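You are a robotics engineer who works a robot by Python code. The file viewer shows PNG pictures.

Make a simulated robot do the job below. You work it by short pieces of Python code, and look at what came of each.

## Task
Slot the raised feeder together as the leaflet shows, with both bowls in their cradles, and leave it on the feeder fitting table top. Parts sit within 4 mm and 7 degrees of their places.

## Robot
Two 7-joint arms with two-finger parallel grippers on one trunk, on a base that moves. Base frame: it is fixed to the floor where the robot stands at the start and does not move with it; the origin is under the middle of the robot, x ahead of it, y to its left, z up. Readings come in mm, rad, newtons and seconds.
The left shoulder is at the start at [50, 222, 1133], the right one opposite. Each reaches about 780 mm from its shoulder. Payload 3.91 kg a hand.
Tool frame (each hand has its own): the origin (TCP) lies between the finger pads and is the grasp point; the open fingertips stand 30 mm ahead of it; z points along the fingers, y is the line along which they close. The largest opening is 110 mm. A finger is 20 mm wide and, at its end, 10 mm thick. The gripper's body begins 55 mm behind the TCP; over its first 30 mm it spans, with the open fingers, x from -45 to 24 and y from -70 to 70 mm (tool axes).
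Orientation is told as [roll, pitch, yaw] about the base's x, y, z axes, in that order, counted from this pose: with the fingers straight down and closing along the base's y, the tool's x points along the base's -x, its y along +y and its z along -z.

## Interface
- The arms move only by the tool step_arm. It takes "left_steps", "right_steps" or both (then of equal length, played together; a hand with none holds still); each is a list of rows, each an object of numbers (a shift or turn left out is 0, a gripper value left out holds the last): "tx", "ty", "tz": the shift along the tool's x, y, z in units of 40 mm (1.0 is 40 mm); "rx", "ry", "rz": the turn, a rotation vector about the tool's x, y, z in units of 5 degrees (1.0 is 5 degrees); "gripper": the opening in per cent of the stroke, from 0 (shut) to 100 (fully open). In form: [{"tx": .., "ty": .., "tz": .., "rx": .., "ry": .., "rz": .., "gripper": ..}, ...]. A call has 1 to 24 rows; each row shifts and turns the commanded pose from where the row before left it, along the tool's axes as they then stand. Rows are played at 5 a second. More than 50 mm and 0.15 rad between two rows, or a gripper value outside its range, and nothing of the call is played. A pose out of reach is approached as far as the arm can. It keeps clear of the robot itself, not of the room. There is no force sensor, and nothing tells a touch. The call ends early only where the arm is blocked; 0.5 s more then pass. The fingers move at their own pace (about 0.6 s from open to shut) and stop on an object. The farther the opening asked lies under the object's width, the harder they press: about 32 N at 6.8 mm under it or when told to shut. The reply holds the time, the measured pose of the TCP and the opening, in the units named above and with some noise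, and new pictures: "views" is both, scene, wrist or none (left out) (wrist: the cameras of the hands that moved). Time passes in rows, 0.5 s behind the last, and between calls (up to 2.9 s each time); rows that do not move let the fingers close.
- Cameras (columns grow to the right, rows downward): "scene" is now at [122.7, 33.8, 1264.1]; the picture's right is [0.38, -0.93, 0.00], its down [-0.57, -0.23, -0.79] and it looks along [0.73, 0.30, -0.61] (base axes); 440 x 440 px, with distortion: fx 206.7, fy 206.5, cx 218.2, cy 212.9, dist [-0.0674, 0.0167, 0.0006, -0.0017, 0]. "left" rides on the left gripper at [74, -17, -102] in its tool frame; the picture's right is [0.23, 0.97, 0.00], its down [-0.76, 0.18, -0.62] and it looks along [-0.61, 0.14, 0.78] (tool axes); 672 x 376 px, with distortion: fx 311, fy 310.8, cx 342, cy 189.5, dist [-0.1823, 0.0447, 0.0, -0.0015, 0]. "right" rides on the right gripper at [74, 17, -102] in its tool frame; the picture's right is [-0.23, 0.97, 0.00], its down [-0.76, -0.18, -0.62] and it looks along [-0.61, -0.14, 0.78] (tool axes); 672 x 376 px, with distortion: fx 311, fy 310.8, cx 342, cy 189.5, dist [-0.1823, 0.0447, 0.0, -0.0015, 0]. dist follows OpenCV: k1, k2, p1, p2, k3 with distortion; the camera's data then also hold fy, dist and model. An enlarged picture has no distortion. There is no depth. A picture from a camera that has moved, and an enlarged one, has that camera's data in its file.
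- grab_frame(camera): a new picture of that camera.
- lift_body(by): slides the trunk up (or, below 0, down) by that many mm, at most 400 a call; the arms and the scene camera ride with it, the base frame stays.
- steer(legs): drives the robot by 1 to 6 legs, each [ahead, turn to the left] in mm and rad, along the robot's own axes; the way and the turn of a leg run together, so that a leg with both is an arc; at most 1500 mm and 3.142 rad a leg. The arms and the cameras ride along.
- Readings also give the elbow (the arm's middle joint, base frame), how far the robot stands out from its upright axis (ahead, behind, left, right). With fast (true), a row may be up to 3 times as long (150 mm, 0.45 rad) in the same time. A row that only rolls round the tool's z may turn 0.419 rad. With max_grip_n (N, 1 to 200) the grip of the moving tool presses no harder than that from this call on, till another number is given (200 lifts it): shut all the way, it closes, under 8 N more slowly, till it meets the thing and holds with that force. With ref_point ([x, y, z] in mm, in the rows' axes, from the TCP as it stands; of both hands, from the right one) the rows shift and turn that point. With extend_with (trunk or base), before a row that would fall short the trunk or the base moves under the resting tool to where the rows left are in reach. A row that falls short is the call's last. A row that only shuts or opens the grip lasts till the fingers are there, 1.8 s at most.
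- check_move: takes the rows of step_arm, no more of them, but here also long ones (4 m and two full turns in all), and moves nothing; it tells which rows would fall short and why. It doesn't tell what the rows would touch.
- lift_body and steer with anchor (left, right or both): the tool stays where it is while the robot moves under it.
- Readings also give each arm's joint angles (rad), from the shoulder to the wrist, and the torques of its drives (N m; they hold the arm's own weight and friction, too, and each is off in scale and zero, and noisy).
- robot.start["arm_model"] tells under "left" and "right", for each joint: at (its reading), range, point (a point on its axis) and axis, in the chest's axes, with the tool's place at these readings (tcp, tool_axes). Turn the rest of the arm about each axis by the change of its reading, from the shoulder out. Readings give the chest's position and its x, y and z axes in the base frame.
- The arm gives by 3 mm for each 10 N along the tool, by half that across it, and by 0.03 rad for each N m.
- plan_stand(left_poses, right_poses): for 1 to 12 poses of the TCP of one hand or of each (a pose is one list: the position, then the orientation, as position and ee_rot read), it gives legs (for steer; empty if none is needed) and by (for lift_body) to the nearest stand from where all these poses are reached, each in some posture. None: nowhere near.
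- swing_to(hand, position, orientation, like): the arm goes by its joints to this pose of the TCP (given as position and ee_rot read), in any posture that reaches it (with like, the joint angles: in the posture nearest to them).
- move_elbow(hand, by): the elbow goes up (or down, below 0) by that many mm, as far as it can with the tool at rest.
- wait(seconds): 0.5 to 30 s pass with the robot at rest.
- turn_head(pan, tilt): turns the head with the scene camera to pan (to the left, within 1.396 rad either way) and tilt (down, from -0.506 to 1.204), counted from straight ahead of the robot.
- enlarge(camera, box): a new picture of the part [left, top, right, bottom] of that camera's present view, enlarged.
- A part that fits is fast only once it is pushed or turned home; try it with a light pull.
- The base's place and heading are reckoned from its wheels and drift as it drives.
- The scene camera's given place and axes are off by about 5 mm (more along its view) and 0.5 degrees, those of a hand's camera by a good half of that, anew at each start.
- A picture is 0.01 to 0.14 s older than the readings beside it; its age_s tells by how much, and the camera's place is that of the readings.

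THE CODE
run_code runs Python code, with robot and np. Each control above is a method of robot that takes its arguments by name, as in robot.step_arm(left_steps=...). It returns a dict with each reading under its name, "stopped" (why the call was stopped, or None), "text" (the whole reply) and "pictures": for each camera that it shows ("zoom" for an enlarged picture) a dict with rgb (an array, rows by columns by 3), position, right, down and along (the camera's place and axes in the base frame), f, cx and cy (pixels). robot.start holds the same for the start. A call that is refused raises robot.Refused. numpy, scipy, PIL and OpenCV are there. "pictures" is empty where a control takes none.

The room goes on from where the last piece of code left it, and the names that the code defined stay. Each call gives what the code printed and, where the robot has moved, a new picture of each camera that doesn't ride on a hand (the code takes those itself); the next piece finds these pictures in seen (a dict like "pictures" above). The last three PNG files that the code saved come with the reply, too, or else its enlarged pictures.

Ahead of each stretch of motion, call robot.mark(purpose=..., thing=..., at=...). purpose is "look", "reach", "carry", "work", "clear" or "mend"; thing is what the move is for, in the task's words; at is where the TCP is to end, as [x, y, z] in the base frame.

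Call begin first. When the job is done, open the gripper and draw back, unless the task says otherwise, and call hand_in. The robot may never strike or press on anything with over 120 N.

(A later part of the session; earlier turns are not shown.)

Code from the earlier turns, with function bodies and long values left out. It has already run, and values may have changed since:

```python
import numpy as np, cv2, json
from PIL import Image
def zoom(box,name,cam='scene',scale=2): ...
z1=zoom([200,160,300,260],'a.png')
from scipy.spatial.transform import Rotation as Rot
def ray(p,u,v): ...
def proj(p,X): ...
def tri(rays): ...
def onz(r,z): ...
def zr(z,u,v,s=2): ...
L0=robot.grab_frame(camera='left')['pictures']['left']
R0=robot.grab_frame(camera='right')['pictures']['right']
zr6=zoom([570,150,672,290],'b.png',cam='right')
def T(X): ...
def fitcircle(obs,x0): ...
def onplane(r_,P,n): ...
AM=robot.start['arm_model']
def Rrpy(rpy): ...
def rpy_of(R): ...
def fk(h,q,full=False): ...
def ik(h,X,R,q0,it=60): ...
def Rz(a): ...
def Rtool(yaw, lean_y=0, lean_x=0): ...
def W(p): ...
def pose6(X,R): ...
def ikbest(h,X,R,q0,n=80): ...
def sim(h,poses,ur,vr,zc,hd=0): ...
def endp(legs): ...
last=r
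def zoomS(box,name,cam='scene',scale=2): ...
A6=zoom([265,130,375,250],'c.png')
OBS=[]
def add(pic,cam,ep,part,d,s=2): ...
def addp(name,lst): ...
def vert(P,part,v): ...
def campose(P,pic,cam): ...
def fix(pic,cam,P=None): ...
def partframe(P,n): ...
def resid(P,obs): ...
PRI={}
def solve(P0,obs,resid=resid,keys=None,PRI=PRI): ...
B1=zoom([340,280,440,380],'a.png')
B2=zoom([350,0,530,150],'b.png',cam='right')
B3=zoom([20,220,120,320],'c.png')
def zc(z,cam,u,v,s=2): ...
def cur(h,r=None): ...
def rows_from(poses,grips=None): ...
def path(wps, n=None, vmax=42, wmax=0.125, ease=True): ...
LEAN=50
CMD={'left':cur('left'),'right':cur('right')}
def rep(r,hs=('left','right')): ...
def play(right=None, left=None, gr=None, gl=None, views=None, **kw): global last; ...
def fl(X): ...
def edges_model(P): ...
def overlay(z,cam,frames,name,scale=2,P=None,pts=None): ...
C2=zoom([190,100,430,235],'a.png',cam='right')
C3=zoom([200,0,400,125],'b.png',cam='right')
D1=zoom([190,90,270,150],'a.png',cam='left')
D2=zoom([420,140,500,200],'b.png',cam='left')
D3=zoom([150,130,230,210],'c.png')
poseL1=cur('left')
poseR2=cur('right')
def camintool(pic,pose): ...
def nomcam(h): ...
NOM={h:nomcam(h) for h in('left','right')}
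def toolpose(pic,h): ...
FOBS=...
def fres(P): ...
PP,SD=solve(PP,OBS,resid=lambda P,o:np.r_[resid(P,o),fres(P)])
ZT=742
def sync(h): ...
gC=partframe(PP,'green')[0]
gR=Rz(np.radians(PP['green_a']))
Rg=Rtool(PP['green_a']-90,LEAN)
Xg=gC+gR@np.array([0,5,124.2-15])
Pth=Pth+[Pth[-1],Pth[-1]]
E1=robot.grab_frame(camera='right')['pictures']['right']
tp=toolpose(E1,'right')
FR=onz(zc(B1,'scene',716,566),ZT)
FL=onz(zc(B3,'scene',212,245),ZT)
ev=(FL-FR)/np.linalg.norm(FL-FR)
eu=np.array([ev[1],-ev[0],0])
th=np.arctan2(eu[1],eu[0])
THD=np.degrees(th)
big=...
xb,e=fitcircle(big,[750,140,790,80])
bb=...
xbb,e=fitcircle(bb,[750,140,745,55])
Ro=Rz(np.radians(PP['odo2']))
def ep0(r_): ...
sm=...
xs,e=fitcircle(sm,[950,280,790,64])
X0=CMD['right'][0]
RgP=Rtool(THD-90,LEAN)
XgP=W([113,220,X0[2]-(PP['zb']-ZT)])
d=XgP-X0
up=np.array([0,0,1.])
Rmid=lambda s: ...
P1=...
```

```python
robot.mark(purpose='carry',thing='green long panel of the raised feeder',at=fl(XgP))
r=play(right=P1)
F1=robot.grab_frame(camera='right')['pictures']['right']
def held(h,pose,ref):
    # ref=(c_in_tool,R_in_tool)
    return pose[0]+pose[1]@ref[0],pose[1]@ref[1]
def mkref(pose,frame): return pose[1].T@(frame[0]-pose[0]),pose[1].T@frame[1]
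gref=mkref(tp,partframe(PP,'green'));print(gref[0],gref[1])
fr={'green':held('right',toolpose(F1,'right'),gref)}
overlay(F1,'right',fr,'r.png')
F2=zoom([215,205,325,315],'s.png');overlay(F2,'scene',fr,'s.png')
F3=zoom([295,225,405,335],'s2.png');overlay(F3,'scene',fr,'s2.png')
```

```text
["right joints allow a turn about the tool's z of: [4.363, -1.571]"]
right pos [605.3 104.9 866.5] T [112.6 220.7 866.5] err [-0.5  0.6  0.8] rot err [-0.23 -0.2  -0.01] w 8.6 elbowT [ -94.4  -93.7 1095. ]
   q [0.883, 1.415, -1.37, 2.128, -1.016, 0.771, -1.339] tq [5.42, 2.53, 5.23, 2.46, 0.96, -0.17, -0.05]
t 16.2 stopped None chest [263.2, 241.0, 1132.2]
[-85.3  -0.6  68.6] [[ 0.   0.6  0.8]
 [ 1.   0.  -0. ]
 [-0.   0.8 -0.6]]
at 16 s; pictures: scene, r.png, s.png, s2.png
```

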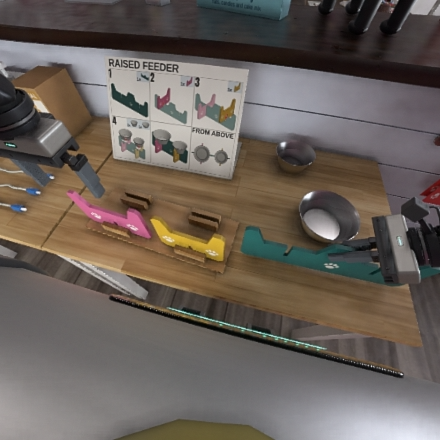

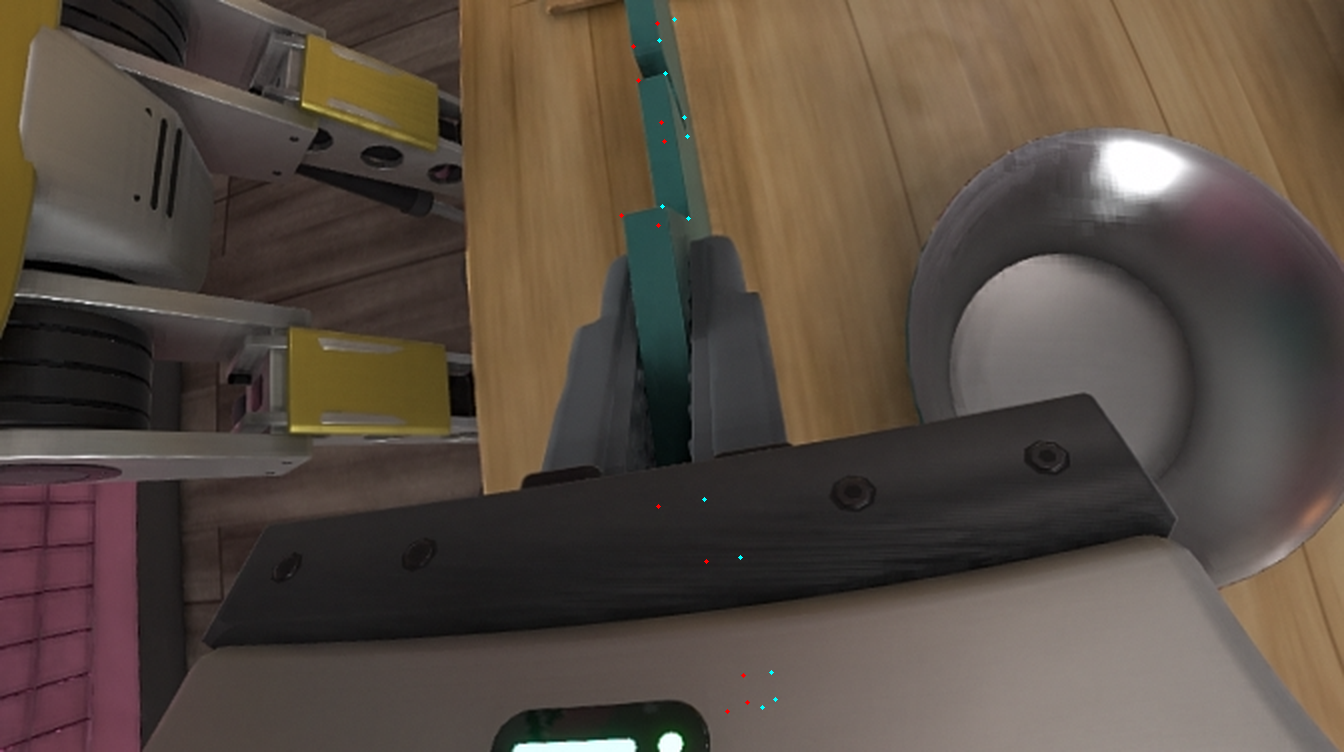

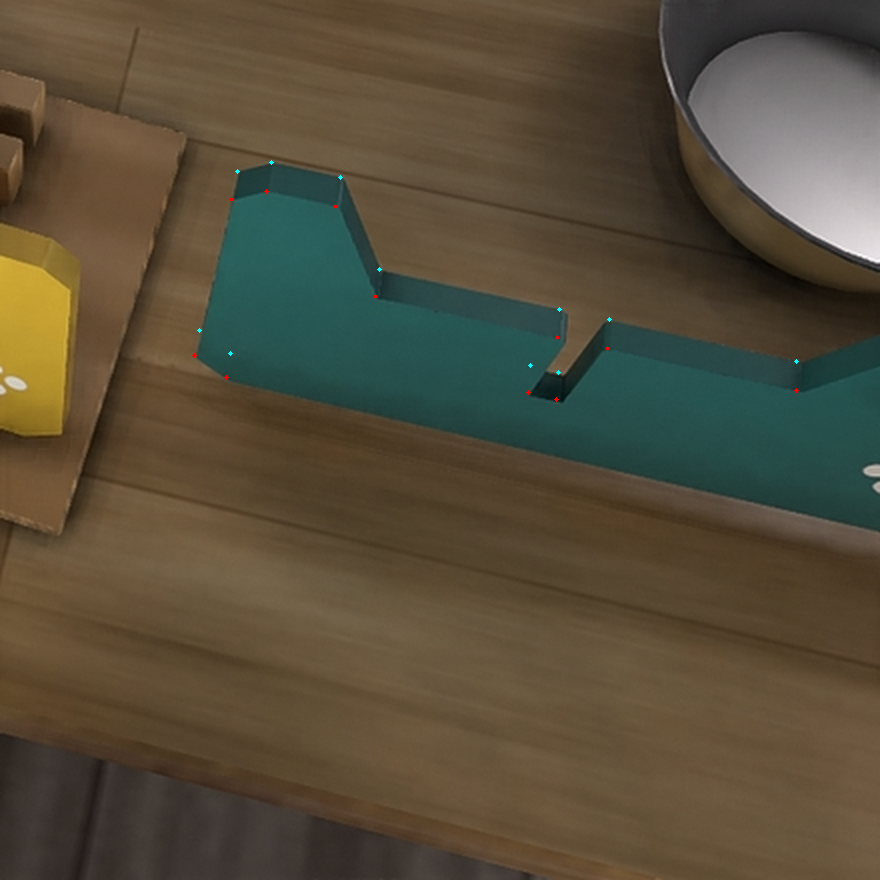

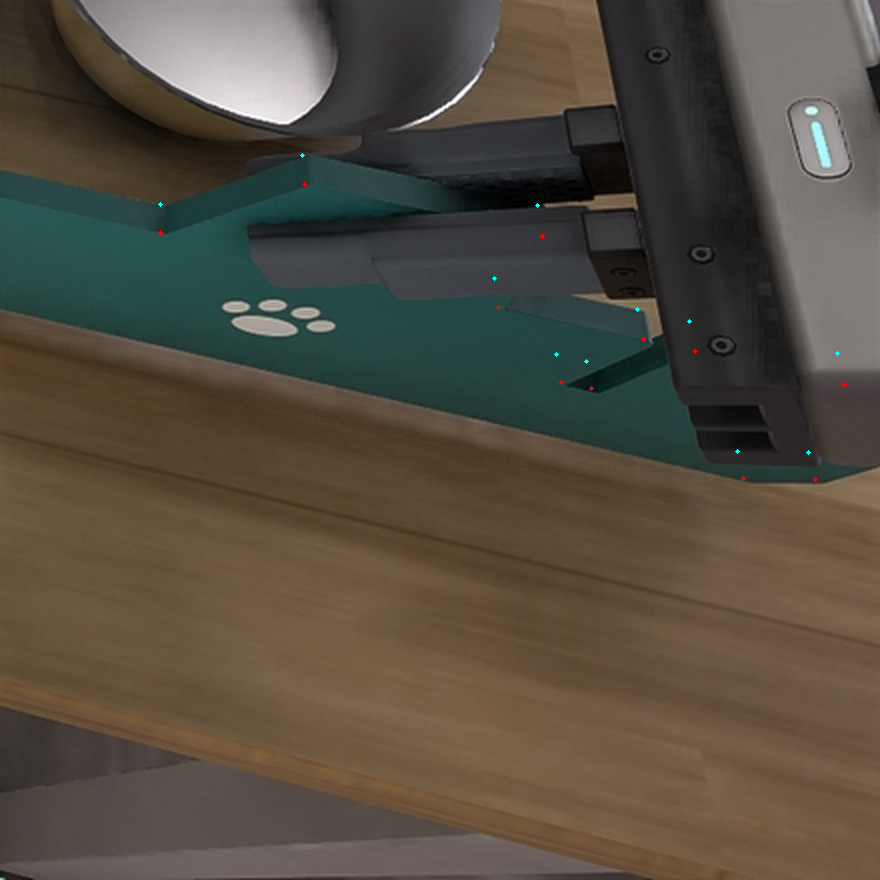

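```python
G1=robot.enlarge(camera='right',box=[340,0,600,150])['pictures']['zoom']
G2=robot.enlarge(camera='scene',box=[215,150,325,260])['pictures']['zoom']
def ortho(q,us,vs,z):
    U,V=np.meshgrid(us,vs);X=(FR*[1,1,0])[None]+U.reshape(-1,1)*eu+V.reshape(-1,1)*ev+[0,0,z]
    uv=proj(q,X).astype(np.float32)
    g=cv2.cvtColor(q['rgb'],cv2.COLOR_RGB2GRAY).astype(np.float32)
    return cv2.remap(g,uv[:,0].reshape(U.shape),uv[:,1].reshape(U.shape),cv2.INTER_LINEAR,borderValue=np.nan)
qa,qb=fix(G1,'right'),fix(G2,'scene')
us=np.arange(205,330,.5);vs=np.arange(310,400,.5)
def hp(a): return cv2.GaussianBlur(a,(0,0),1.5)-cv2.GaussianBlur(a,(0,0),8)
for z in np.arange(734,748,1.):
    a,b=hp(ortho(qa,us,vs,z)),hp(ortho(qb,us,vs,z));m=np.isfinite(a)&np.isfinite(b)
    print(z,round(float(np.corrcoef(a[m],b[m])[0,1]),3),m.sum())
a,b=ortho(qa,us,vs,741),ortho(qb,us,vs,741)
Image.fromarray(np.nan_to_num(np.vstack([a,b])).clip(0,255).astype(np.uint8)).resize((750,1080)).save('o.png')
```

```text
734.0 0.147 45000
735.0 0.161 45000
736.0 0.178 45000
737.0 0.192 43878
738.0 0.207 43609
739.0 0.221 43325
740.0 0.237 42996
741.0 0.302 42652
742.0 0.353 42294
743.0 0.318 41956
744.0 0.341 41603
745.0 0.384 41203
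746.0 0.418 40824
747.0 0.441 40361
at 16 s; pictures: o.png
```

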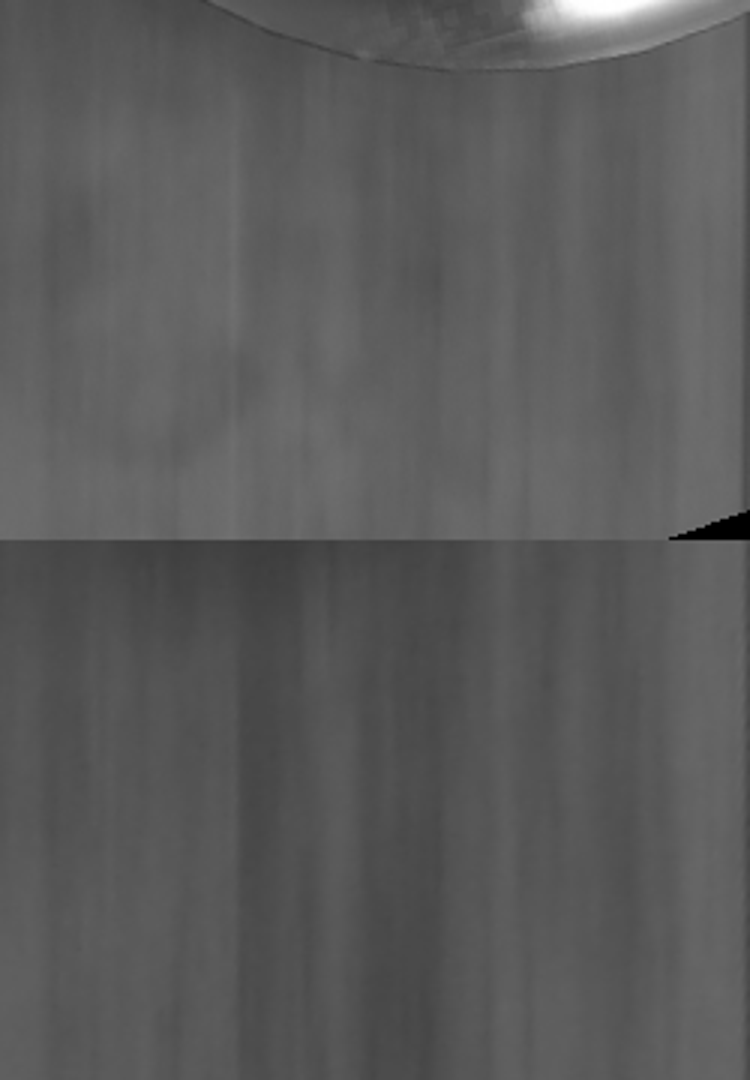

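```python
G1=robot.enlarge(camera='right',box=[220,0,340,150])['pictures']['zoom']
G2=robot.enlarge(camera='scene',box=[215,240,345,330])['pictures']['zoom']
qa,qb=fix(G1,'right'),fix(G2,'scene')
us=np.arange(10,85,.25);vs=np.arange(280,400,.5)
for z in np.arange(735,747,1.):
    a,b=np.nanmean(ortho(qa,us,vs,z),0),np.nanmean(ortho(qb,us,vs,z),0)
    from scipy.ndimage import gaussian_filter1d as gf
    a=gf(a,1.5)-gf(a,14);b=gf(b,1.5)-gf(b,14)
    print(z,round(float(np.corrcoef(a,b)[0,1]),3))
a,b=ortho(qa,us,vs,741),ortho(qb,us,vs,741)
Image.fromarray(np.nan_to_num(np.vstack([a,b])*1.8).clip(0,255).astype(np.uint8)).resize((750,1080)).save('o.png')
```

```text
735.0 -0.012
736.0 0.165
737.0 0.453
738.0 0.776
739.0 0.937
740.0 0.808
741.0 0.461
742.0 0.1
743.0 -0.148
744.0 -0.275
745.0 -0.316
746.0 -0.293
at 16 s; pictures: o.png
```

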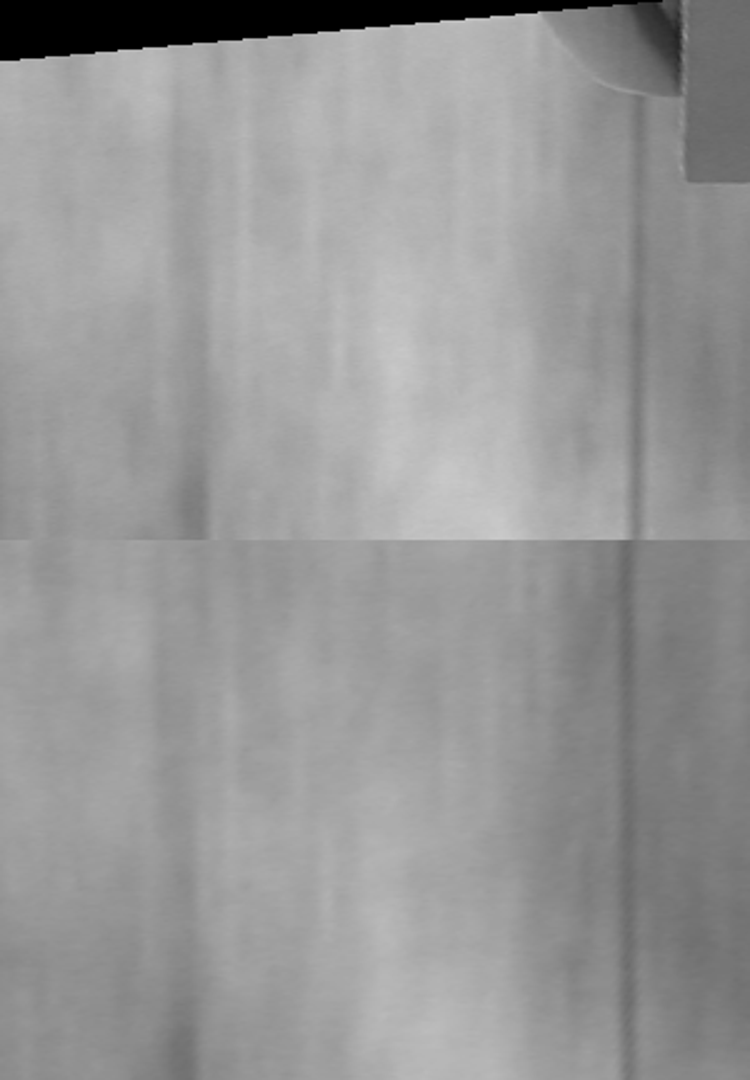

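```python
ZT=739.7
print(fr['green'][0],np.degrees(Rot.from_matrix(Rz(th).T@fr['green'][1]).as_rotvec()))
X,R=CMD['right']
robot.mark(purpose='carry',thing='green long panel of the raised feeder',at=fl(X-up*18))
r=play(right=[(X,R),(X-up*10,R),(X-up*15.5,R),(X-up*18,R)])
H1=robot.grab_frame(camera='right')['pictures']['right']
tpH=toolpose(H1,'right');fr={'green':held('right',tpH,gref)};print(tpH[0],fr['green'][0],np.degrees(Rot.from_matrix(Rz(th).T@fr['green'][1]).as_rotvec()))
F2=zoom([225,215,335,325],'s.png');overlay(F2,'scene',fr,'s.png')
```

```text
[605.9 102.8 756.7] [-0.2 -0.4 -0.1]
["right joints allow a turn about the tool's z of: [4.363, -1.571]"]
right pos [605.7 106.7 849.8] T [113.4 222.4 849.8] err [-0.1  2.4  2.1] rot err [-0.11 -0.25 -0.04] w 8.6 elbowT [ -90.7  -96.5 1085.4]
   q [0.853, 1.389, -1.386, 2.096, -1.025, 0.745, -1.372] tq [5.07, 2.98, 5.05, 2.53, 0.92, -0.21, -0.07]
t 17.1 stopped None chest [263.2, 241.0, 1132.2]
[606.8 106.3 850.1] [607.1 103.6 740.7] [ 0.  -0.4 -0.2]
at 17 s; pictures: scene, s.png
```

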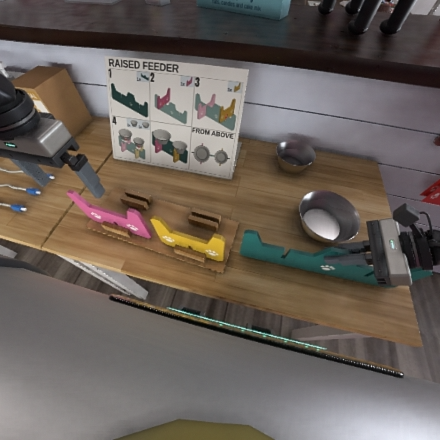

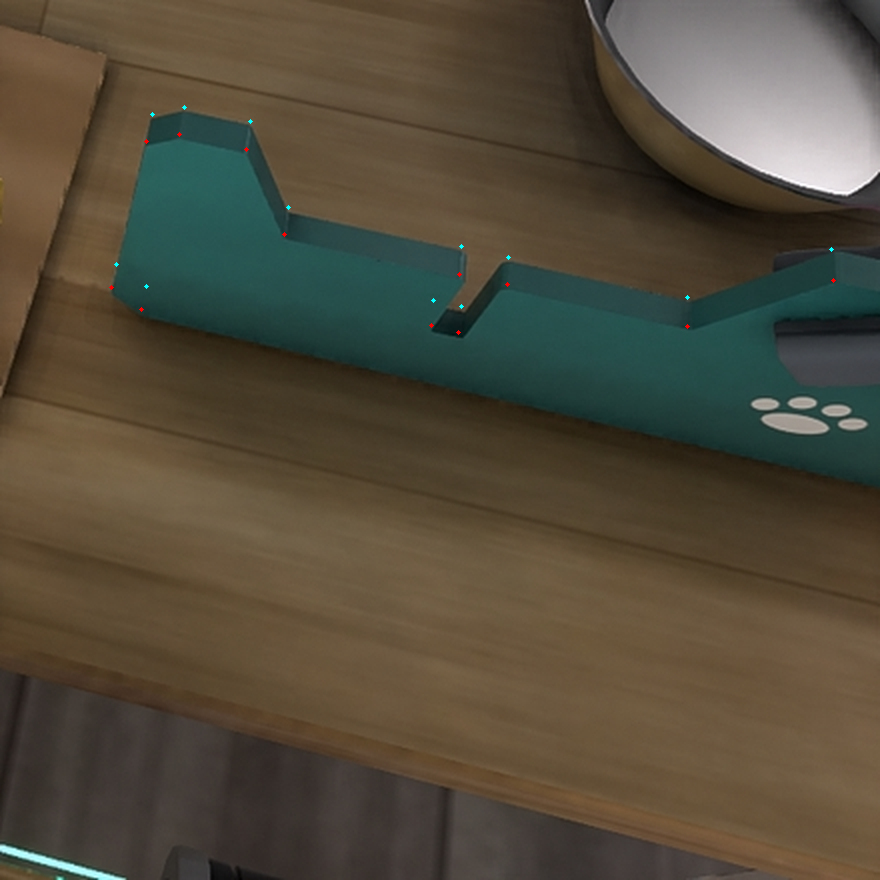

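```python
pC=partframe(PP,'pink')[0];pR=Rz(np.radians(PP['pink_a']))
Rp=Rtool(PP['pink_a']-90);Xp=pC+pR@np.array([0,-22,79.7-3]);print(Xp)
Lp=robot.grab_frame(camera='left')['pictures']['left'];tl=toolpose(Lp,'left')
print(tl[0],cur('left')[0],rpy_of(tl[1])*1000,last['left_ee_rot'])
CMD['left']=((tl[0]+cur('left')[0])/2,Rot.from_matrix([tl[1],cur('left')[1]]).mean().as_matrix())
P1=path([CMD['left'],(Xp+up*92,Rp)],n=14,ease=False)+[(Xp+up*z,Rp) for z in(62,30,8,0)]
g=[None]+list(np.linspace(95,30,14))+[30]*4
print(robot.check_move(left_steps=rows_from(P1))['text'])
robot.mark(purpose='reach',thing='pink cross panel of the raised feeder',at=fl(Xp))
r=play(left=P1,gl=g)
rep(r,['right'])
I1=robot.grab_frame(camera='left')['pictures']['left']
overlay(I1,'left',{n:partframe(PP,n) for n in('pink','yel')},'l.png')
```

```text
[502.6 597.9 822.6]
[472.2 612.8 978.1] [472.5 612.4 978.9] [  1.1  -0.5 187.6] [0.001, 0.0, 0.189]
every row is in reach
["left joints allow a turn about the tool's z of: [2.443, -3.665]"]
left pos [503.2 596.6 820.5] T [103.7 722.8 820.5] err [ 0.6 -1.3 -2.1] rot err [ 0.11  0.01 -0.1 ] w 33.0 elbowT [ -24.7  899.3 1199.8]
   q [-0.932, 2.051, 0.3, 2.241, 1.353, -0.864, -0.604] tq [7.19, 3.61, 4.03, 0.52, -0.07, 0.02, -0.08]
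t 21.1 stopped None chest [263.3, 241.0, 1132.2]
right pos [605.7 106.7 849.9] T [113.4 222.4 849.9] err [-0.1  2.4  2.2] rot err [-0.11 -0.25 -0.09] w 8.6 elbowT [ -90.7  -96.5 1085.4]
   q [0.853, 1.389, -1.384, 2.096, -1.025, 0.747, -1.372] tq [4.95, 3.0, 5.08, 2.29, 1.09, -0.13, -0.11]
t 21.1 stopped None chest [263.3, 241.0, 1132.2]
at 21 s; pictures: scene, l.png
```

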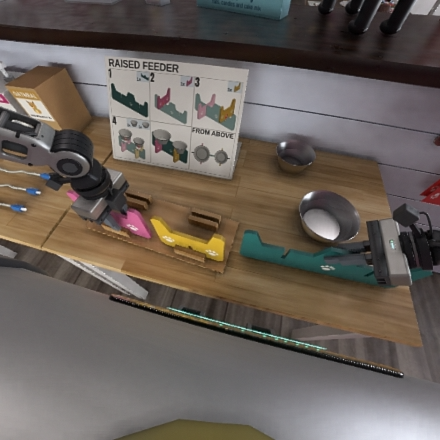

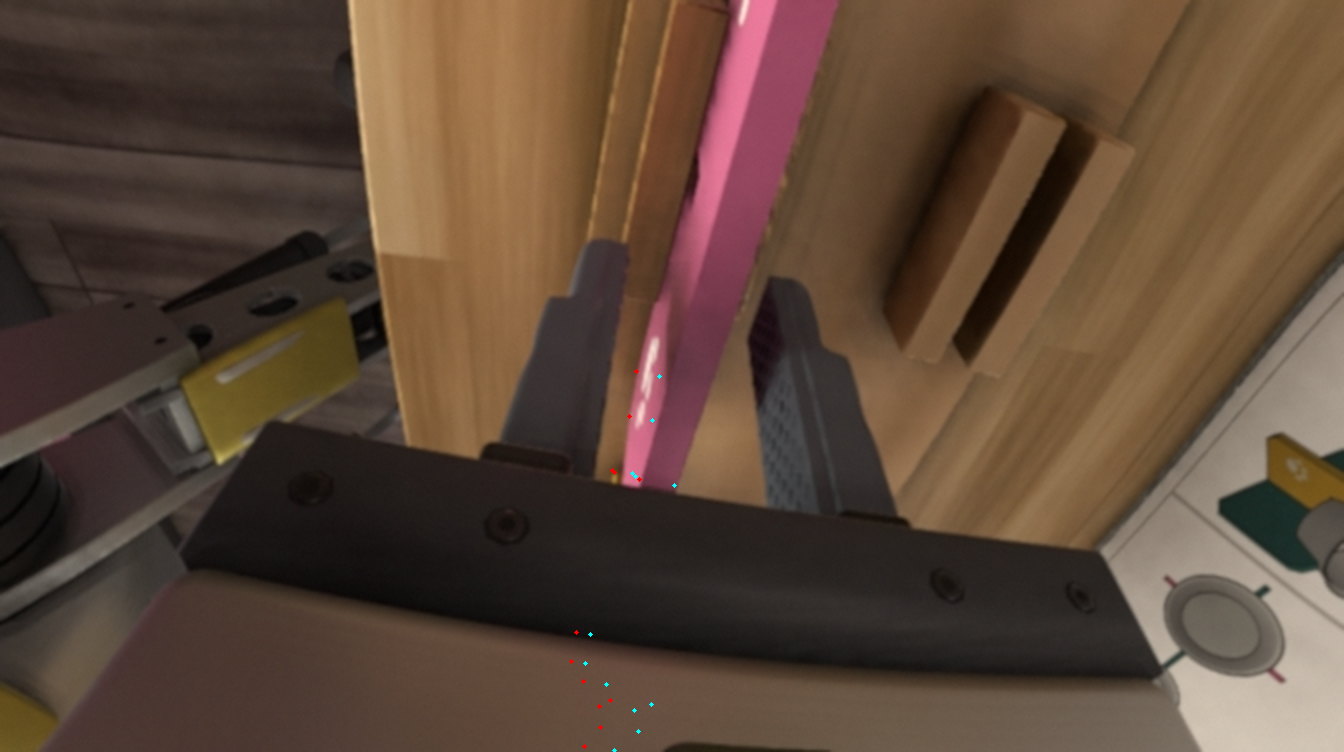

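```python
H1=robot.grab_frame(camera='right')['pictures']['right'];tpH=toolpose(H1,'right');gfr=held('right',tpH,gref)
slotP=gfr[0]+gfr[1]@np.array([0,PP['gP'],0]);print(slotP,T(slotP))
ga=np.degrees(np.arctan2(gfr[1][1,0],gfr[1][0,0]));print(ga)
RpP=Rtool(ga);XpP=slotP+Rz(np.radians(ga))@np.array([22,0,0]);XpP[2]=ZT+74.6
def pinkpath(Xs,Rs,Xe,Re,hover=92):
    rv=Rot.from_matrix(Re@Rs.T).as_rotvec();Rm=lambda s:Rot.from_rotvec(rv*s).as_matrix()@Rs
    d=Xe-Xs;d[2]=0
    return [(Xs,Rs),(Xs+up*12,Rs),(Xs+up*40,Rs)]+path([(Xs+up*40,Rs),(Xs+up*120+d*0.04,Rm(.05)),(Xs+up*150+d*.25,Rm(.35)),(Xs+up*150+d*.7,Rm(.85)),(Xs+up*135+d*.96,Re),(Xe+up*hover,Re)],vmax=40,wmax=.135)[1:]
P2=pinkpath(*CMD['left'],XpP,RpP);print(len(P2))
print(robot.check_move(left_steps=rows_from(P2+[(XpP,RpP)]))['text'])
```

```text
[588.5 204.4 740.9] [114.6 321.6 740.9]
10.458061595484027
20
left hand would fall short: row 13, 14, 15, 16, 17, 18, 19, 20 (row 13: joint 1, 2 at its end (1 is at the shoulder); short by 17.0 mm and 0.07 rad; another posture of the arm reaches the last pose; with extend_with the robot looks for a place from which the rows are in reach)
at 21 s; pictures: scene
```

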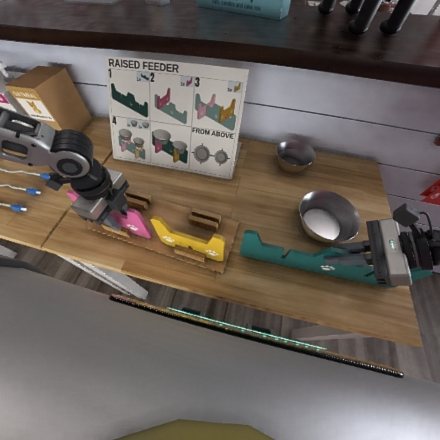

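```python
def chestfr(r=None):
    r=r or last
    A=np.array(r['chest axes']).T;U,_,Vt=np.linalg.svd(A);return np.array(r['chest position']),U@Vt
def fkW(h,q):
    c,A=chestfr();x,r,P,_=fk(h,q,True);return c+A@x,A@r,c+P@A.T
def ikW(h,X,R,q0,best=False):
    c,A=chestfr();f=ikbest if best else ik
    q,e,P=f(h,A.T@(X-c),A.T@R,q0);return q,e,c+P@A.T
qa0=np.array(last['left_joint angles']);print(fkW('left',qa0)[0],cur('left')[0])
Xl=CMD['left'][0]+up*150
q=qa0
for s in np.linspace(0,1,6)[1:]: q,e,P=ikW('left',CMD['left'][0]+up*150*s,Rp,q)
qa=q;print('qa',np.round(qa,2).tolist(),e)
Xh=XpP+up*150
lo,hi=np.array(AM['left']['range']).T
cands=[]
for q1 in(0.9,1.2,1.5,1.8,2.1):
    for seed in ([q1,0.3,-q1-0.2,1.9,1.5,-1.4,1.2],):
        qb,e,P=ikW('left',Xh,RpP,seed);cands.append(qb)
        print(np.round(qb,2).tolist(),round(e,1),'elbow',T(P[3]))
def pinkpts(X,R,off=22):
    return np.array([X+R@np.array([off+s,0,75-h]) for s in(-98,98) for h in(0,125)])
def simswing(qa,qb):
    for s in np.linspace(0,1,11):
        X,R,P=fkW('left',qa+(qb-qa)*s);pp=np.array([T(p) for p in pinkpts(X,R)])
        print(f'{s:.1f}',T(X),'tilt',round(np.degrees(np.arccos(-R[2,2]))),'pink min',pp.min(0),'max',pp.max(0),'elbow',T(P[3]))
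simswing(qa,cands[1]);print();simswing(qa,cands[3])
```

```text
[502.2 598.2 821.5] [503.2 596.6 820.5]
qa [-0.31, 1.89, 0.32, 2.33, 1.78, -1.35, -0.81] 0.009675490020914666
[1.36, -0.07, -1.31, 1.64, 1.38, -1.86, 1.66] 0.0 elbow [ 141.9  599.4 1076.4]
[1.5, -0.05, -1.43, 1.64, 1.51, -1.72, 1.67] 0.0 elbow [ 147.5  606.9 1112.6]
[1.64, -0.04, -1.57, 1.64, 1.64, -1.57, 1.67] 0.0 elbow [ 147.7  609.9 1154. ]
[1.8, -0.05, -1.71, 1.64, 1.79, -1.41, 1.65] 0.0 elbow [ 141.1  607.  1196.4]
[1.97, -0.08, -1.87, 1.64, 1.97, -1.24, 1.59] 0.0 elbow [ 125.6  596.3 1241.9]
code29:27: RuntimeWarning: invalid value encountered in arccos
  print(f'{s:.1f}',T(X),'tilt',round(np.degrees(np.arccos(-R[2,2]))),'pink min',pp.min(0),'max',pp.max(0),'elbow',T(P[3]))
Traceback (most recent call last):
  File "code29", line 28, in <module>
    simswing(qa,cands[1]);print();simswing(qa,cands[3])
    ~~~~~~~~^^^^^^^^^^^^^
  File "code29", line 27, in simswing
    print(f'{s:.1f}',T(X),'tilt',round(np.degrees(np.arccos(-R[2,2]))),'pink min',pp.min(0),'max',pp.max(0),'elbow',T(P[3]))
                                 ~~~~~^^^^^^^^^^^^^^^^^^^^^^^^^^^^^^^^
ValueError: cannot convert float NaN to integer
at 21 s; pictures: none, as the robot has not moved
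```

```python
def simswing(qa,qb):
    for s in np.linspace(0,1,11):
        X,R,P=fkW('left',qa+(qb-qa)*s);pp=np.array([T(p) for p in pinkpts(X,R)])
        print(f'{s:.1f}',T(X),'tilt',round(np.degrees(np.arccos(np.clip(-R[2,2],-1,1)))),'pink min',pp.min(0),'max',pp.max(0),'elbow',T(P[3]))
simswing(qa,cands[0]);print();simswing(qa,cands[2])
# self-motion at the lifted pose
def nullscan(h,X,R,q,sgn,n=40,st=0.08):
    c,A=chestfr();out=[]
    x,r,P,Ax=fk(h,q,True);J=np.vstack([np.cross(Ax,x-P).T/300,Ax.T]);nv=np.linalg.svd(J)[2][-1];nv=nv*np.sign(nv[0])*sgn
    for i in range(n):
        x,r,P,Ax=fk(h,q,True);J=np.vstack([np.cross(Ax,x-P).T/300,Ax.T]);n2=np.linalg.svd(J)[2][-1];nv=n2*np.sign(n2@nv)
        q,e,P=ikW(h,X,R,q+st*nv)
        if i%4==0:print(np.round(q,2).tolist(),round(e,1),T(P[3]))
nullscan('left',Xl,Rp,qa,1);print();nullscan('left',Xl,Rp,qa,-1)
```

```text
0.0 [103.4 724.2 972.6] tilt 0 pink min [ 97.5 648.4 897.6] max [ 112.6  843.8 1022.6] elbow [ -99.8  921.  1220.4]
0.1 [112.4 741.1 960.6] tilt 7 pink min [ 75.  660.5 871.8] max [ 137.2  860.5 1019.2] elbow [-123.2  935.3 1168.1]
0.2 [122.8 738.4 940.6] tilt 14 pink min [ 50.4 660.9 842.1] max [ 169.9  844.  1005.5] elbow [-128.   937.  1110.3]
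0.3 [137.2 714.4 919.6] tilt 22 pink min [ 42.8 642.9 821. ] max [197.6 802.  984.3] elbow [-113.5  926.1 1054.5]
0.4 [154.7 670.7 904.3] tilt 28 pink min [ 45.4 604.5 815.6] max [224.  743.3 962.7] elbow [ -81.9  903.1 1007.8]
0.5 [171.2 612.1 899.4] tilt 32 pink min [ 50.2 549.3 826. ] max [248.  675.2 948. ] elbow [-37.7 869.  976. ]
0.6 [181.4 545.  905.6] tilt 34 pink min [ 52.7 485.9 840.4] max [263.4 602.4 951.6] elbow [ 12.8 825.4 962.7]
0.7 [181.8 476.9 920. ] tilt 31 pink min [ 48.9 424.9 845.6] max [266.5 527.4 978.9] elbow [ 62.3 774.3 968.9]
0.8 [172.  414.3 937.3] tilt 25 pink min [ 38.4 374.9 855.3] max [ 257.2  453.  1004.6] elbow [103.8 718.  993. ]
0.9 [155.1 361.8 952.9] tilt 14 pink min [ 24.8 340.5 869. ] max [ 238.   382.9 1018.9] elbow [ 131.6  658.8 1030.8]
1.0 [136.6 321.5 964.3] tilt 0 pink min [ 16.6 321.2 889.3] max [ 212.6  322.  1014.3] elbow [ 141.9  599.4 1076.4]

0.0 [103.4 724.2 972.6] tilt 0 pink min [ 97.5 648.4 897.6] max [ 112.6  843.8 1022.6] elbow [ -99.8  921.  1220.4]
0.1 [113.6 735.2 962.6] tilt 9 pink min [ 74.9 652.5 870. ] max [ 139.5  855.4 1023.7] elbow [-124.   935.2 1169.4]
0.2 [127.  725.  946.8] tilt 18 pink min [ 53.3 644.2 842.1] max [ 175.9  831.2 1015.4] elbow [-126.9  937.1 1112.7]
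0.3 [145.1 692.8 932.4] tilt 28 pink min [ 50.  616.8 827.7] max [ 207.1  781.2 1001. ] elbow [-107.9  926.6 1059.4]
0.4 [164.6 641.4 926.1] tilt 35 pink min [ 58.3 568.9 832.7] max [231.9 716.6 987.3] elbow [ -70.1  904.3 1017.7]
0.5 [179.5 576.8 930.4] tilt 40 pink min [ 60.7 505.7 854.2] max [254.9 645.8 980.6] elbow [-19.6 871.2 994.2]
0.6 [184.1 507.  942.9] tilt 41 pink min [ 56.3 437.8 883.3] max [265.5 573.6 982.5] elbow [ 35.5 829.  992.3]
0.7 [176.7 440.5 957.4] tilt 37 pink min [ 43.9 377.7 890.1] max [ 261.4  502.2 1009. ] elbow [  86.5  779.4 1011.9]
0.8 [160.5 384.7 967.3] tilt 29 pink min [ 26.6 336.1 888.7] max [ 245.9  433.7 1031.2] elbow [ 125.6  724.9 1049.8]
0.9 [143.9 344.5 968.8] tilt 16 pink min [ 13.3 317.8 885.5] max [ 227.1  371.9 1034.6] elbow [ 147.   667.6 1099.7]
1.0 [136.6 321.5 964.3] tilt 0 pink min [ 16.6 321.2 889.3] max [ 212.6  322.  1014.3] elbow [ 147.7  609.9 1154. ]
[-0.28, 1.92, 0.27, 2.33, 1.8, -1.32, -0.82] 0.0 [ -99.9  917.6 1230.6]
[-0.2, 2.1, 0.11, 2.33, 1.89, -1.14, -0.87] 0.0 [ -98.4  896.4 1276.6]
[-0.18, 2.29, 0.01, 2.33, 2.01, -0.96, -0.95] 0.0 [ -93.1  864.5 1320.9]
[-0.19, 2.47, -0.07, 2.33, 2.15, -0.8, -1.07] 0.0 [ -84.7  826.6 1356.2]
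[-0.2, 2.57, -0.11, 2.33, 2.26, -0.72, -1.16] 0.0 [ -79.1  804.2 1371.6]
[-0.2, 2.57, -0.11, 2.33, 2.26, -0.72, -1.16] 0.0 [ -79.1  804.2 1371.6]
[-0.2, 2.57, -0.11, 2.33, 2.26, -0.72, -1.16] 0.0 [ -79.1  804.2 1371.6]
[-0.2, 2.57, -0.11, 2.33, 2.26, -0.72, -1.16] 0.0 [ -79.1  804.2 1371.6]
[-0.2, 2.57, -0.11, 2.33, 2.26, -0.72, -1.16] 0.0 [ -79.1  804.2 1371.6]
[-0.2, 2.57, -0.11, 2.33, 2.26, -0.72, -1.16] 0.0 [ -79.1  804.2 1371.6]

[-0.35, 1.86, 0.37, 2.33, 1.77, -1.39, -0.8] 0.0 [ -99.6  923.7 1211.3]
[-0.53, 1.77, 0.59, 2.33, 1.73, -1.48, -0.78] 0.0 [ -98.3  929.6 1184.3]
[-0.74, 1.73, 0.82, 2.33, 1.7, -1.54, -0.78] 0.0 [ -97.1  931.9 1168.1]
[-0.96, 1.71, 1.05, 2.33, 1.69, -1.58, -0.77] 0.0 [ -96.   932.8 1157. ]
[-1.15, 1.69, 1.26, 2.33, 1.68, -1.61, -0.77] 0.0 [ -95.2  933.2 1149.1]
[-1.15, 1.69, 1.26, 2.33, 1.68, -1.61, -0.77] 0.0 [ -95.2  933.2 1149.1]
[-1.15, 1.69, 1.26, 2.33, 1.68, -1.61, -0.77] 0.0 [ -95.2  933.2 1149.1]
[-1.15, 1.69, 1.26, 2.33, 1.68, -1.61, -0.77] 0.0 [ -95.2  933.2 1149.1]
[-1.15, 1.69, 1.26, 2.33, 1.68, -1.61, -0.77] 0.0 [ -95.2  933.2 1149.1]
[-1.15, 1.69, 1.26, 2.33, 1.68, -1.61, -0.77] 0.0 [ -95.2  933.2 1149.1]
at 21 s; pictures: none, as the robot has not moved
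```

```python
def panelcloud(n,frame,step=6):
    E=edges_model(PP)[n];pts=[]
    for (a,b) in zip(E[:-1],E[1:]):
        a=np.array(a);b=np.array(b);k=max(1,int(np.linalg.norm(b-a)/step))
        for s in np.linspace(0,1,k,endpoint=False):
            p=a+(b-a)*s;pts.append([0,p[0],p[1]])
    return frame[0]+np.array(pts)@frame[1].T
from scipy.spatial import cKDTree
obst=cKDTree(np.vstack([panelcloud('yel',partframe(PP,'yel')),panelcloud('green',gfr)]))
pref0=mkref((Xp-up*2,Rp),partframe(PP,'pink'))
def evalswing(qa,qb):
    cl=[];tl_=[];zm=[];zt=[]
    for s in np.linspace(0,1,31):
        X,R,P=fkW('left',qa+(qb-qa)*s);pc=panelcloud('pink',held('left',(X,R),pref0))
        cl.append(obst.query(pc)[0].min());tl_.append(np.degrees(np.arccos(np.clip(-R[2,2],-1,1))));zm.append(pc[:,2].min());zt.append(X[2])
    return round(min(cl)),round(max(tl_)),round(min(zm)),round(min(zt[0],zt[-1])-min(zt))
for lift,dv,dyaw in((150,0,0),(180,0,0),(200,0,0),(180,-60,15),(180,40,0)):
    q=qa0
    for s in np.linspace(0,1,8)[1:]: q,e,P=ikW('left',CMD['left'][0]+(up*lift+ev*dv)*s,Rz(np.radians(dyaw*s))@Rp,q)
    for hov in(130,160):
        for q1 in(1.0,1.4,1.8):
            qb,e,P=ikW('left',XpP+up*hov,RpP,[q1,0.3,-q1-0.2,1.9,1.5,-1.4,1.2])
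            print(lift,dv,hov,np.round(q,2).tolist(),np.round(qb,2).tolist(),'clear,tilt,zmin,sink',evalswing(q,qb))
```

```text
150 0 130 [-0.31, 1.89, 0.31, 2.33, 1.78, -1.35, -0.81] [1.36, -0.06, -1.37, 1.65, 1.38, -1.79, 1.66] clear,tilt,zmin,sink (3, 34, 813, 52)
150 0 130 [-0.31, 1.89, 0.31, 2.33, 1.78, -1.35, -0.81] [1.56, -0.04, -1.55, 1.65, 1.56, -1.59, 1.68] clear,tilt,zmin,sink (2, 39, 823, 32)
150 0 130 [-0.31, 1.89, 0.31, 2.33, 1.78, -1.35, -0.81] [1.76, -0.05, -1.74, 1.65, 1.75, -1.38, 1.66] clear,tilt,zmin,sink (8, 45, 831, 14)
150 0 160 [-0.31, 1.89, 0.31, 2.33, 1.78, -1.35, -0.81] [1.42, -0.07, -1.33, 1.64, 1.43, -1.83, 1.67] clear,tilt,zmin,sink (4, 35, 823, 64)
150 0 160 [-0.31, 1.89, 0.31, 2.33, 1.78, -1.35, -0.81] [1.61, -0.04, -1.5, 1.64, 1.62, -1.63, 1.68] clear,tilt,zmin,sink (2, 40, 832, 46)
150 0 160 [-0.31, 1.89, 0.31, 2.33, 1.78, -1.35, -0.81] [1.82, -0.04, -1.7, 1.64, 1.81, -1.42, 1.65] clear,tilt,zmin,sink (9, 45, 839, 31)
180 0 130 [-0.24, 1.9, 0.35, 2.31, 1.87, -1.43, -0.83] [1.36, -0.06, -1.37, 1.65, 1.38, -1.79, 1.66] clear,tilt,zmin,sink (2, 34, 833, 35)
180 0 130 [-0.24, 1.9, 0.35, 2.31, 1.87, -1.43, -0.83] [1.56, -0.04, -1.55, 1.65, 1.56, -1.59, 1.68] clear,tilt,zmin,sink (3, 39, 844, 13)
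180 0 130 [-0.24, 1.9, 0.35, 2.31, 1.87, -1.43, -0.83] [1.76, -0.05, -1.74, 1.65, 1.75, -1.38, 1.66] clear,tilt,zmin,sink (3, 45, 854, 0)
180 0 160 [-0.24, 1.9, 0.35, 2.31, 1.87, -1.43, -0.83] [1.42, -0.07, -1.33, 1.64, 1.43, -1.83, 1.67] clear,tilt,zmin,sink (3, 35, 844, 48)
180 0 160 [-0.24, 1.9, 0.35, 2.31, 1.87, -1.43, -0.83] [1.61, -0.04, -1.5, 1.64, 1.62, -1.63, 1.68] clear,tilt,zmin,sink (3, 40, 854, 28)
180 0 160 [-0.24, 1.9, 0.35, 2.31, 1.87, -1.43, -0.83] [1.82, -0.04, -1.7, 1.64, 1.81, -1.42, 1.65] clear,tilt,zmin,sink (9, 45, 862, 10)
200 0 130 [-0.2, 1.91, 0.38, 2.3, 1.93, -1.48, -0.84] [1.36, -0.06, -1.37, 1.65, 1.38, -1.79, 1.66] clear,tilt,zmin,sink (4, 34, 845, 25)
200 0 130 [-0.2, 1.91, 0.38, 2.3, 1.93, -1.48, -0.84] [1.56, -0.04, -1.55, 1.65, 1.56, -1.59, 1.68] clear,tilt,zmin,sink (4, 39, 858, 2)
200 0 130 [-0.2, 1.91, 0.38, 2.3, 1.93, -1.48, -0.84] [1.76, -0.05, -1.74, 1.65, 1.75, -1.38, 1.66] clear,tilt,zmin,sink (12, 45, 868, 0)
200 0 160 [-0.2, 1.91, 0.38, 2.3, 1.93, -1.48, -0.84] [1.42, -0.07, -1.33, 1.64, 1.43, -1.83, 1.67] clear,tilt,zmin,sink (4, 35, 857, 37)
200 0 160 [-0.2, 1.91, 0.38, 2.3, 1.93, -1.48, -0.84] [1.61, -0.04, -1.5, 1.64, 1.62, -1.63, 1.68] clear,tilt,zmin,sink (12, 40, 868, 16)
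200 0 160 [-0.2, 1.91, 0.38, 2.3, 1.93, -1.48, -0.84] [1.82, -0.04, -1.7, 1.64, 1.81, -1.42, 1.65] clear,tilt,zmin,sink (22, 46, 877, 0)
180 -60 130 [-0.46, 2.12, 0.57, 2.36, 1.96, -1.26, -0.38] [1.36, -0.06, -1.37, 1.65, 1.38, -1.79, 1.66] clear,tilt,zmin,sink (3, 37, 840, 35)
180 -60 130 [-0.46, 2.12, 0.57, 2.36, 1.96, -1.26, -0.38] [1.56, -0.04, -1.55, 1.65, 1.56, -1.59, 1.68] clear,tilt,zmin,sink (5, 42, 868, 9)
180 -60 130 [-0.46, 2.12, 0.57, 2.36, 1.96, -1.26, -0.38] [1.76, -0.05, -1.74, 1.65, 1.75, -1.38, 1.66] clear,tilt,zmin,sink (21, 49, 870, 0)
180 -60 160 [-0.46, 2.12, 0.57, 2.36, 1.96, -1.26, -0.38] [1.42, -0.07, -1.33, 1.64, 1.43, -1.83, 1.67] clear,tilt,zmin,sink (2, 38, 863, 45)
180 -60 160 [-0.46, 2.12, 0.57, 2.36, 1.96, -1.26, -0.38] [1.61, -0.04, -1.5, 1.64, 1.62, -1.63, 1.68] clear,tilt,zmin,sink (19, 43, 880, 21)
180 -60 160 [-0.46, 2.12, 0.57, 2.36, 1.96, -1.26, -0.38] [1.82, -0.04, -1.7, 1.64, 1.81, -1.42, 1.65] clear,tilt,zmin,sink (32, 49, 891, 0)
180 40 130 [0.02, 1.71, 0.15, 2.26, 1.79, -1.61, -0.95] [1.36, -0.06, -1.37, 1.65, 1.38, -1.79, 1.66] clear,tilt,zmin,sink (2, 30, 832, 29)
180 40 130 [0.02, 1.71, 0.15, 2.26, 1.79, -1.61, -0.95] [1.56, -0.04, -1.55, 1.65, 1.56, -1.59, 1.68] clear,tilt,zmin,sink (3, 34, 841, 10)
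180 40 130 [0.02, 1.71, 0.15, 2.26, 1.79, -1.61, -0.95] [1.76, -0.05, -1.74, 1.65, 1.75, -1.38, 1.66] clear,tilt,zmin,sink (6, 40, 848, 0)
180 40 160 [0.02, 1.71, 0.15, 2.26, 1.79, -1.61, -0.95] [1.42, -0.07, -1.33, 1.64, 1.43, -1.83, 1.67] clear,tilt,zmin,sink (4, 31, 842, 43)
180 40 160 [0.02, 1.71, 0.15, 2.26, 1.79, -1.61, -0.95] [1.61, -0.04, -1.5, 1.64, 1.62, -1.63, 1.68] clear,tilt,zmin,sink (3, 35, 850, 26)
180 40 160 [0.02, 1.71, 0.15, 2.26, 1.79, -1.61, -0.95] [1.82, -0.04, -1.7, 1.64, 1.81, -1.42, 1.65] clear,tilt,zmin,sink (5, 40, 856, 12)
at 21 s; pictures: none, as the robot has not moved
```

```python
def pinkpath2(du,dv,lift,dyaw=0):
    Xs,Rs=CMD['left'];Xe,Re=XpP,RpP
    rv=Rot.from_matrix(Re@Rs.T).as_rotvec();Rm=lambda s:Rot.from_rotvec(rv*s).as_matrix()@Rs
    d=Xe-Xs;d[2]=0
    b=eu*du+ev*dv
    return [(Xs,Rs),(Xs+up*36,Rs)]+path([(Xs+up*36,Rs),(Xs+up*lift+b,Rm(dyaw)),(Xs+up*140+d*.3+eu*du*.5,Rm(.45)),(Xs+up*140+d*.7,Rm(.85)),(Xs+up*135+d*.96,Re),(Xe+up*92,Re)],vmax=46,wmax=.14,ease=False)[1:]
for du,dv,lift in((-40,0,130),(-40,40,130),(0,60,130),(-40,80,130),(-70,60,130),(-70,100,100),(0,120,100),(-40,40,200),(-100,100,130),(-60,60,60)):
    P2=pinkpath2(du,dv,lift)
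    try: t=robot.check_move(left_steps=rows_from(P2)[:24])['text']
    except Exception as ex: t=str(ex)
    print(du,dv,lift,len(P2),t[:150])
```

```text
-40 0 130 22 left hand would fall short: row 15, 16, 17, 18, 19, 20, 21 (row 15: joint 1, 2 at its end (1 is at the shoulder); short by 19.0 mm and 0.07 rad; anoth
-40 40 130 23 left hand would fall short: row 16, 17, 18, 19, 20, 21, 22 (row 16: joint 1, 2 at its end (1 is at the shoulder); short by 26.0 mm and 0.105 rad; anot
0 60 130 23 left hand would fall short: row 16, 17, 18, 19, 20, 21, 22 (row 16: joint 1, 2 at its end (1 is at the shoulder); short by 26.0 mm and 0.105 rad; anot
-40 80 130 25 left hand would fall short: row 17, 18, 19, 20, 21, 22, 23, 24 (row 17: joint 1, 2 at its end (1 is at the shoulder); short by 11.0 mm and 0.035 rad; 
-70 60 130 25 left hand would fall short: row 9, 10, 11, 12, 13, 14, 15, 16, 17, 18, 19, 20, 21, 22, 23, 24 (row 9: joint 4 at its end (1 is at the shoulder); short
-70 100 100 26 left hand would fall short: row 10, 11, 19, 20, 21, 22, 23, 24 (row 10: joint 4 at its end (1 is at the shoulder); short by 10.0 mm and 0.017 rad; ano
0 120 100 26 left hand would fall short: row 18, 19, 20, 21, 22, 23, 24 (row 18: joint 1, 2 at its end (1 is at the shoulder); short by 18.0 mm and 0.07 rad; anoth
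-40 40 200 28 left hand would fall short: row 20, 21, 22, 23, 24 (row 20: joint 1, 2 at its end (1 is at the shoulder); short by 23.0 mm and 0.087 rad; another post
-100 100 130 28 left hand would fall short: row 10, 11, 12, 13, 14, 15, 16, 17, 18, 19, 20, 21, 22, 23, 24 (row 10: joint 4 at its end (1 is at the shoulder); short b
-60 60 60 22 left hand would fall short: row 15, 16, 17, 18, 19, 20, 21 (row 15: joint 1, 2 at its end (1 is at the shoulder); short by 24.0 mm and 0.087 rad; anot
at 21 s; pictures: scene
```

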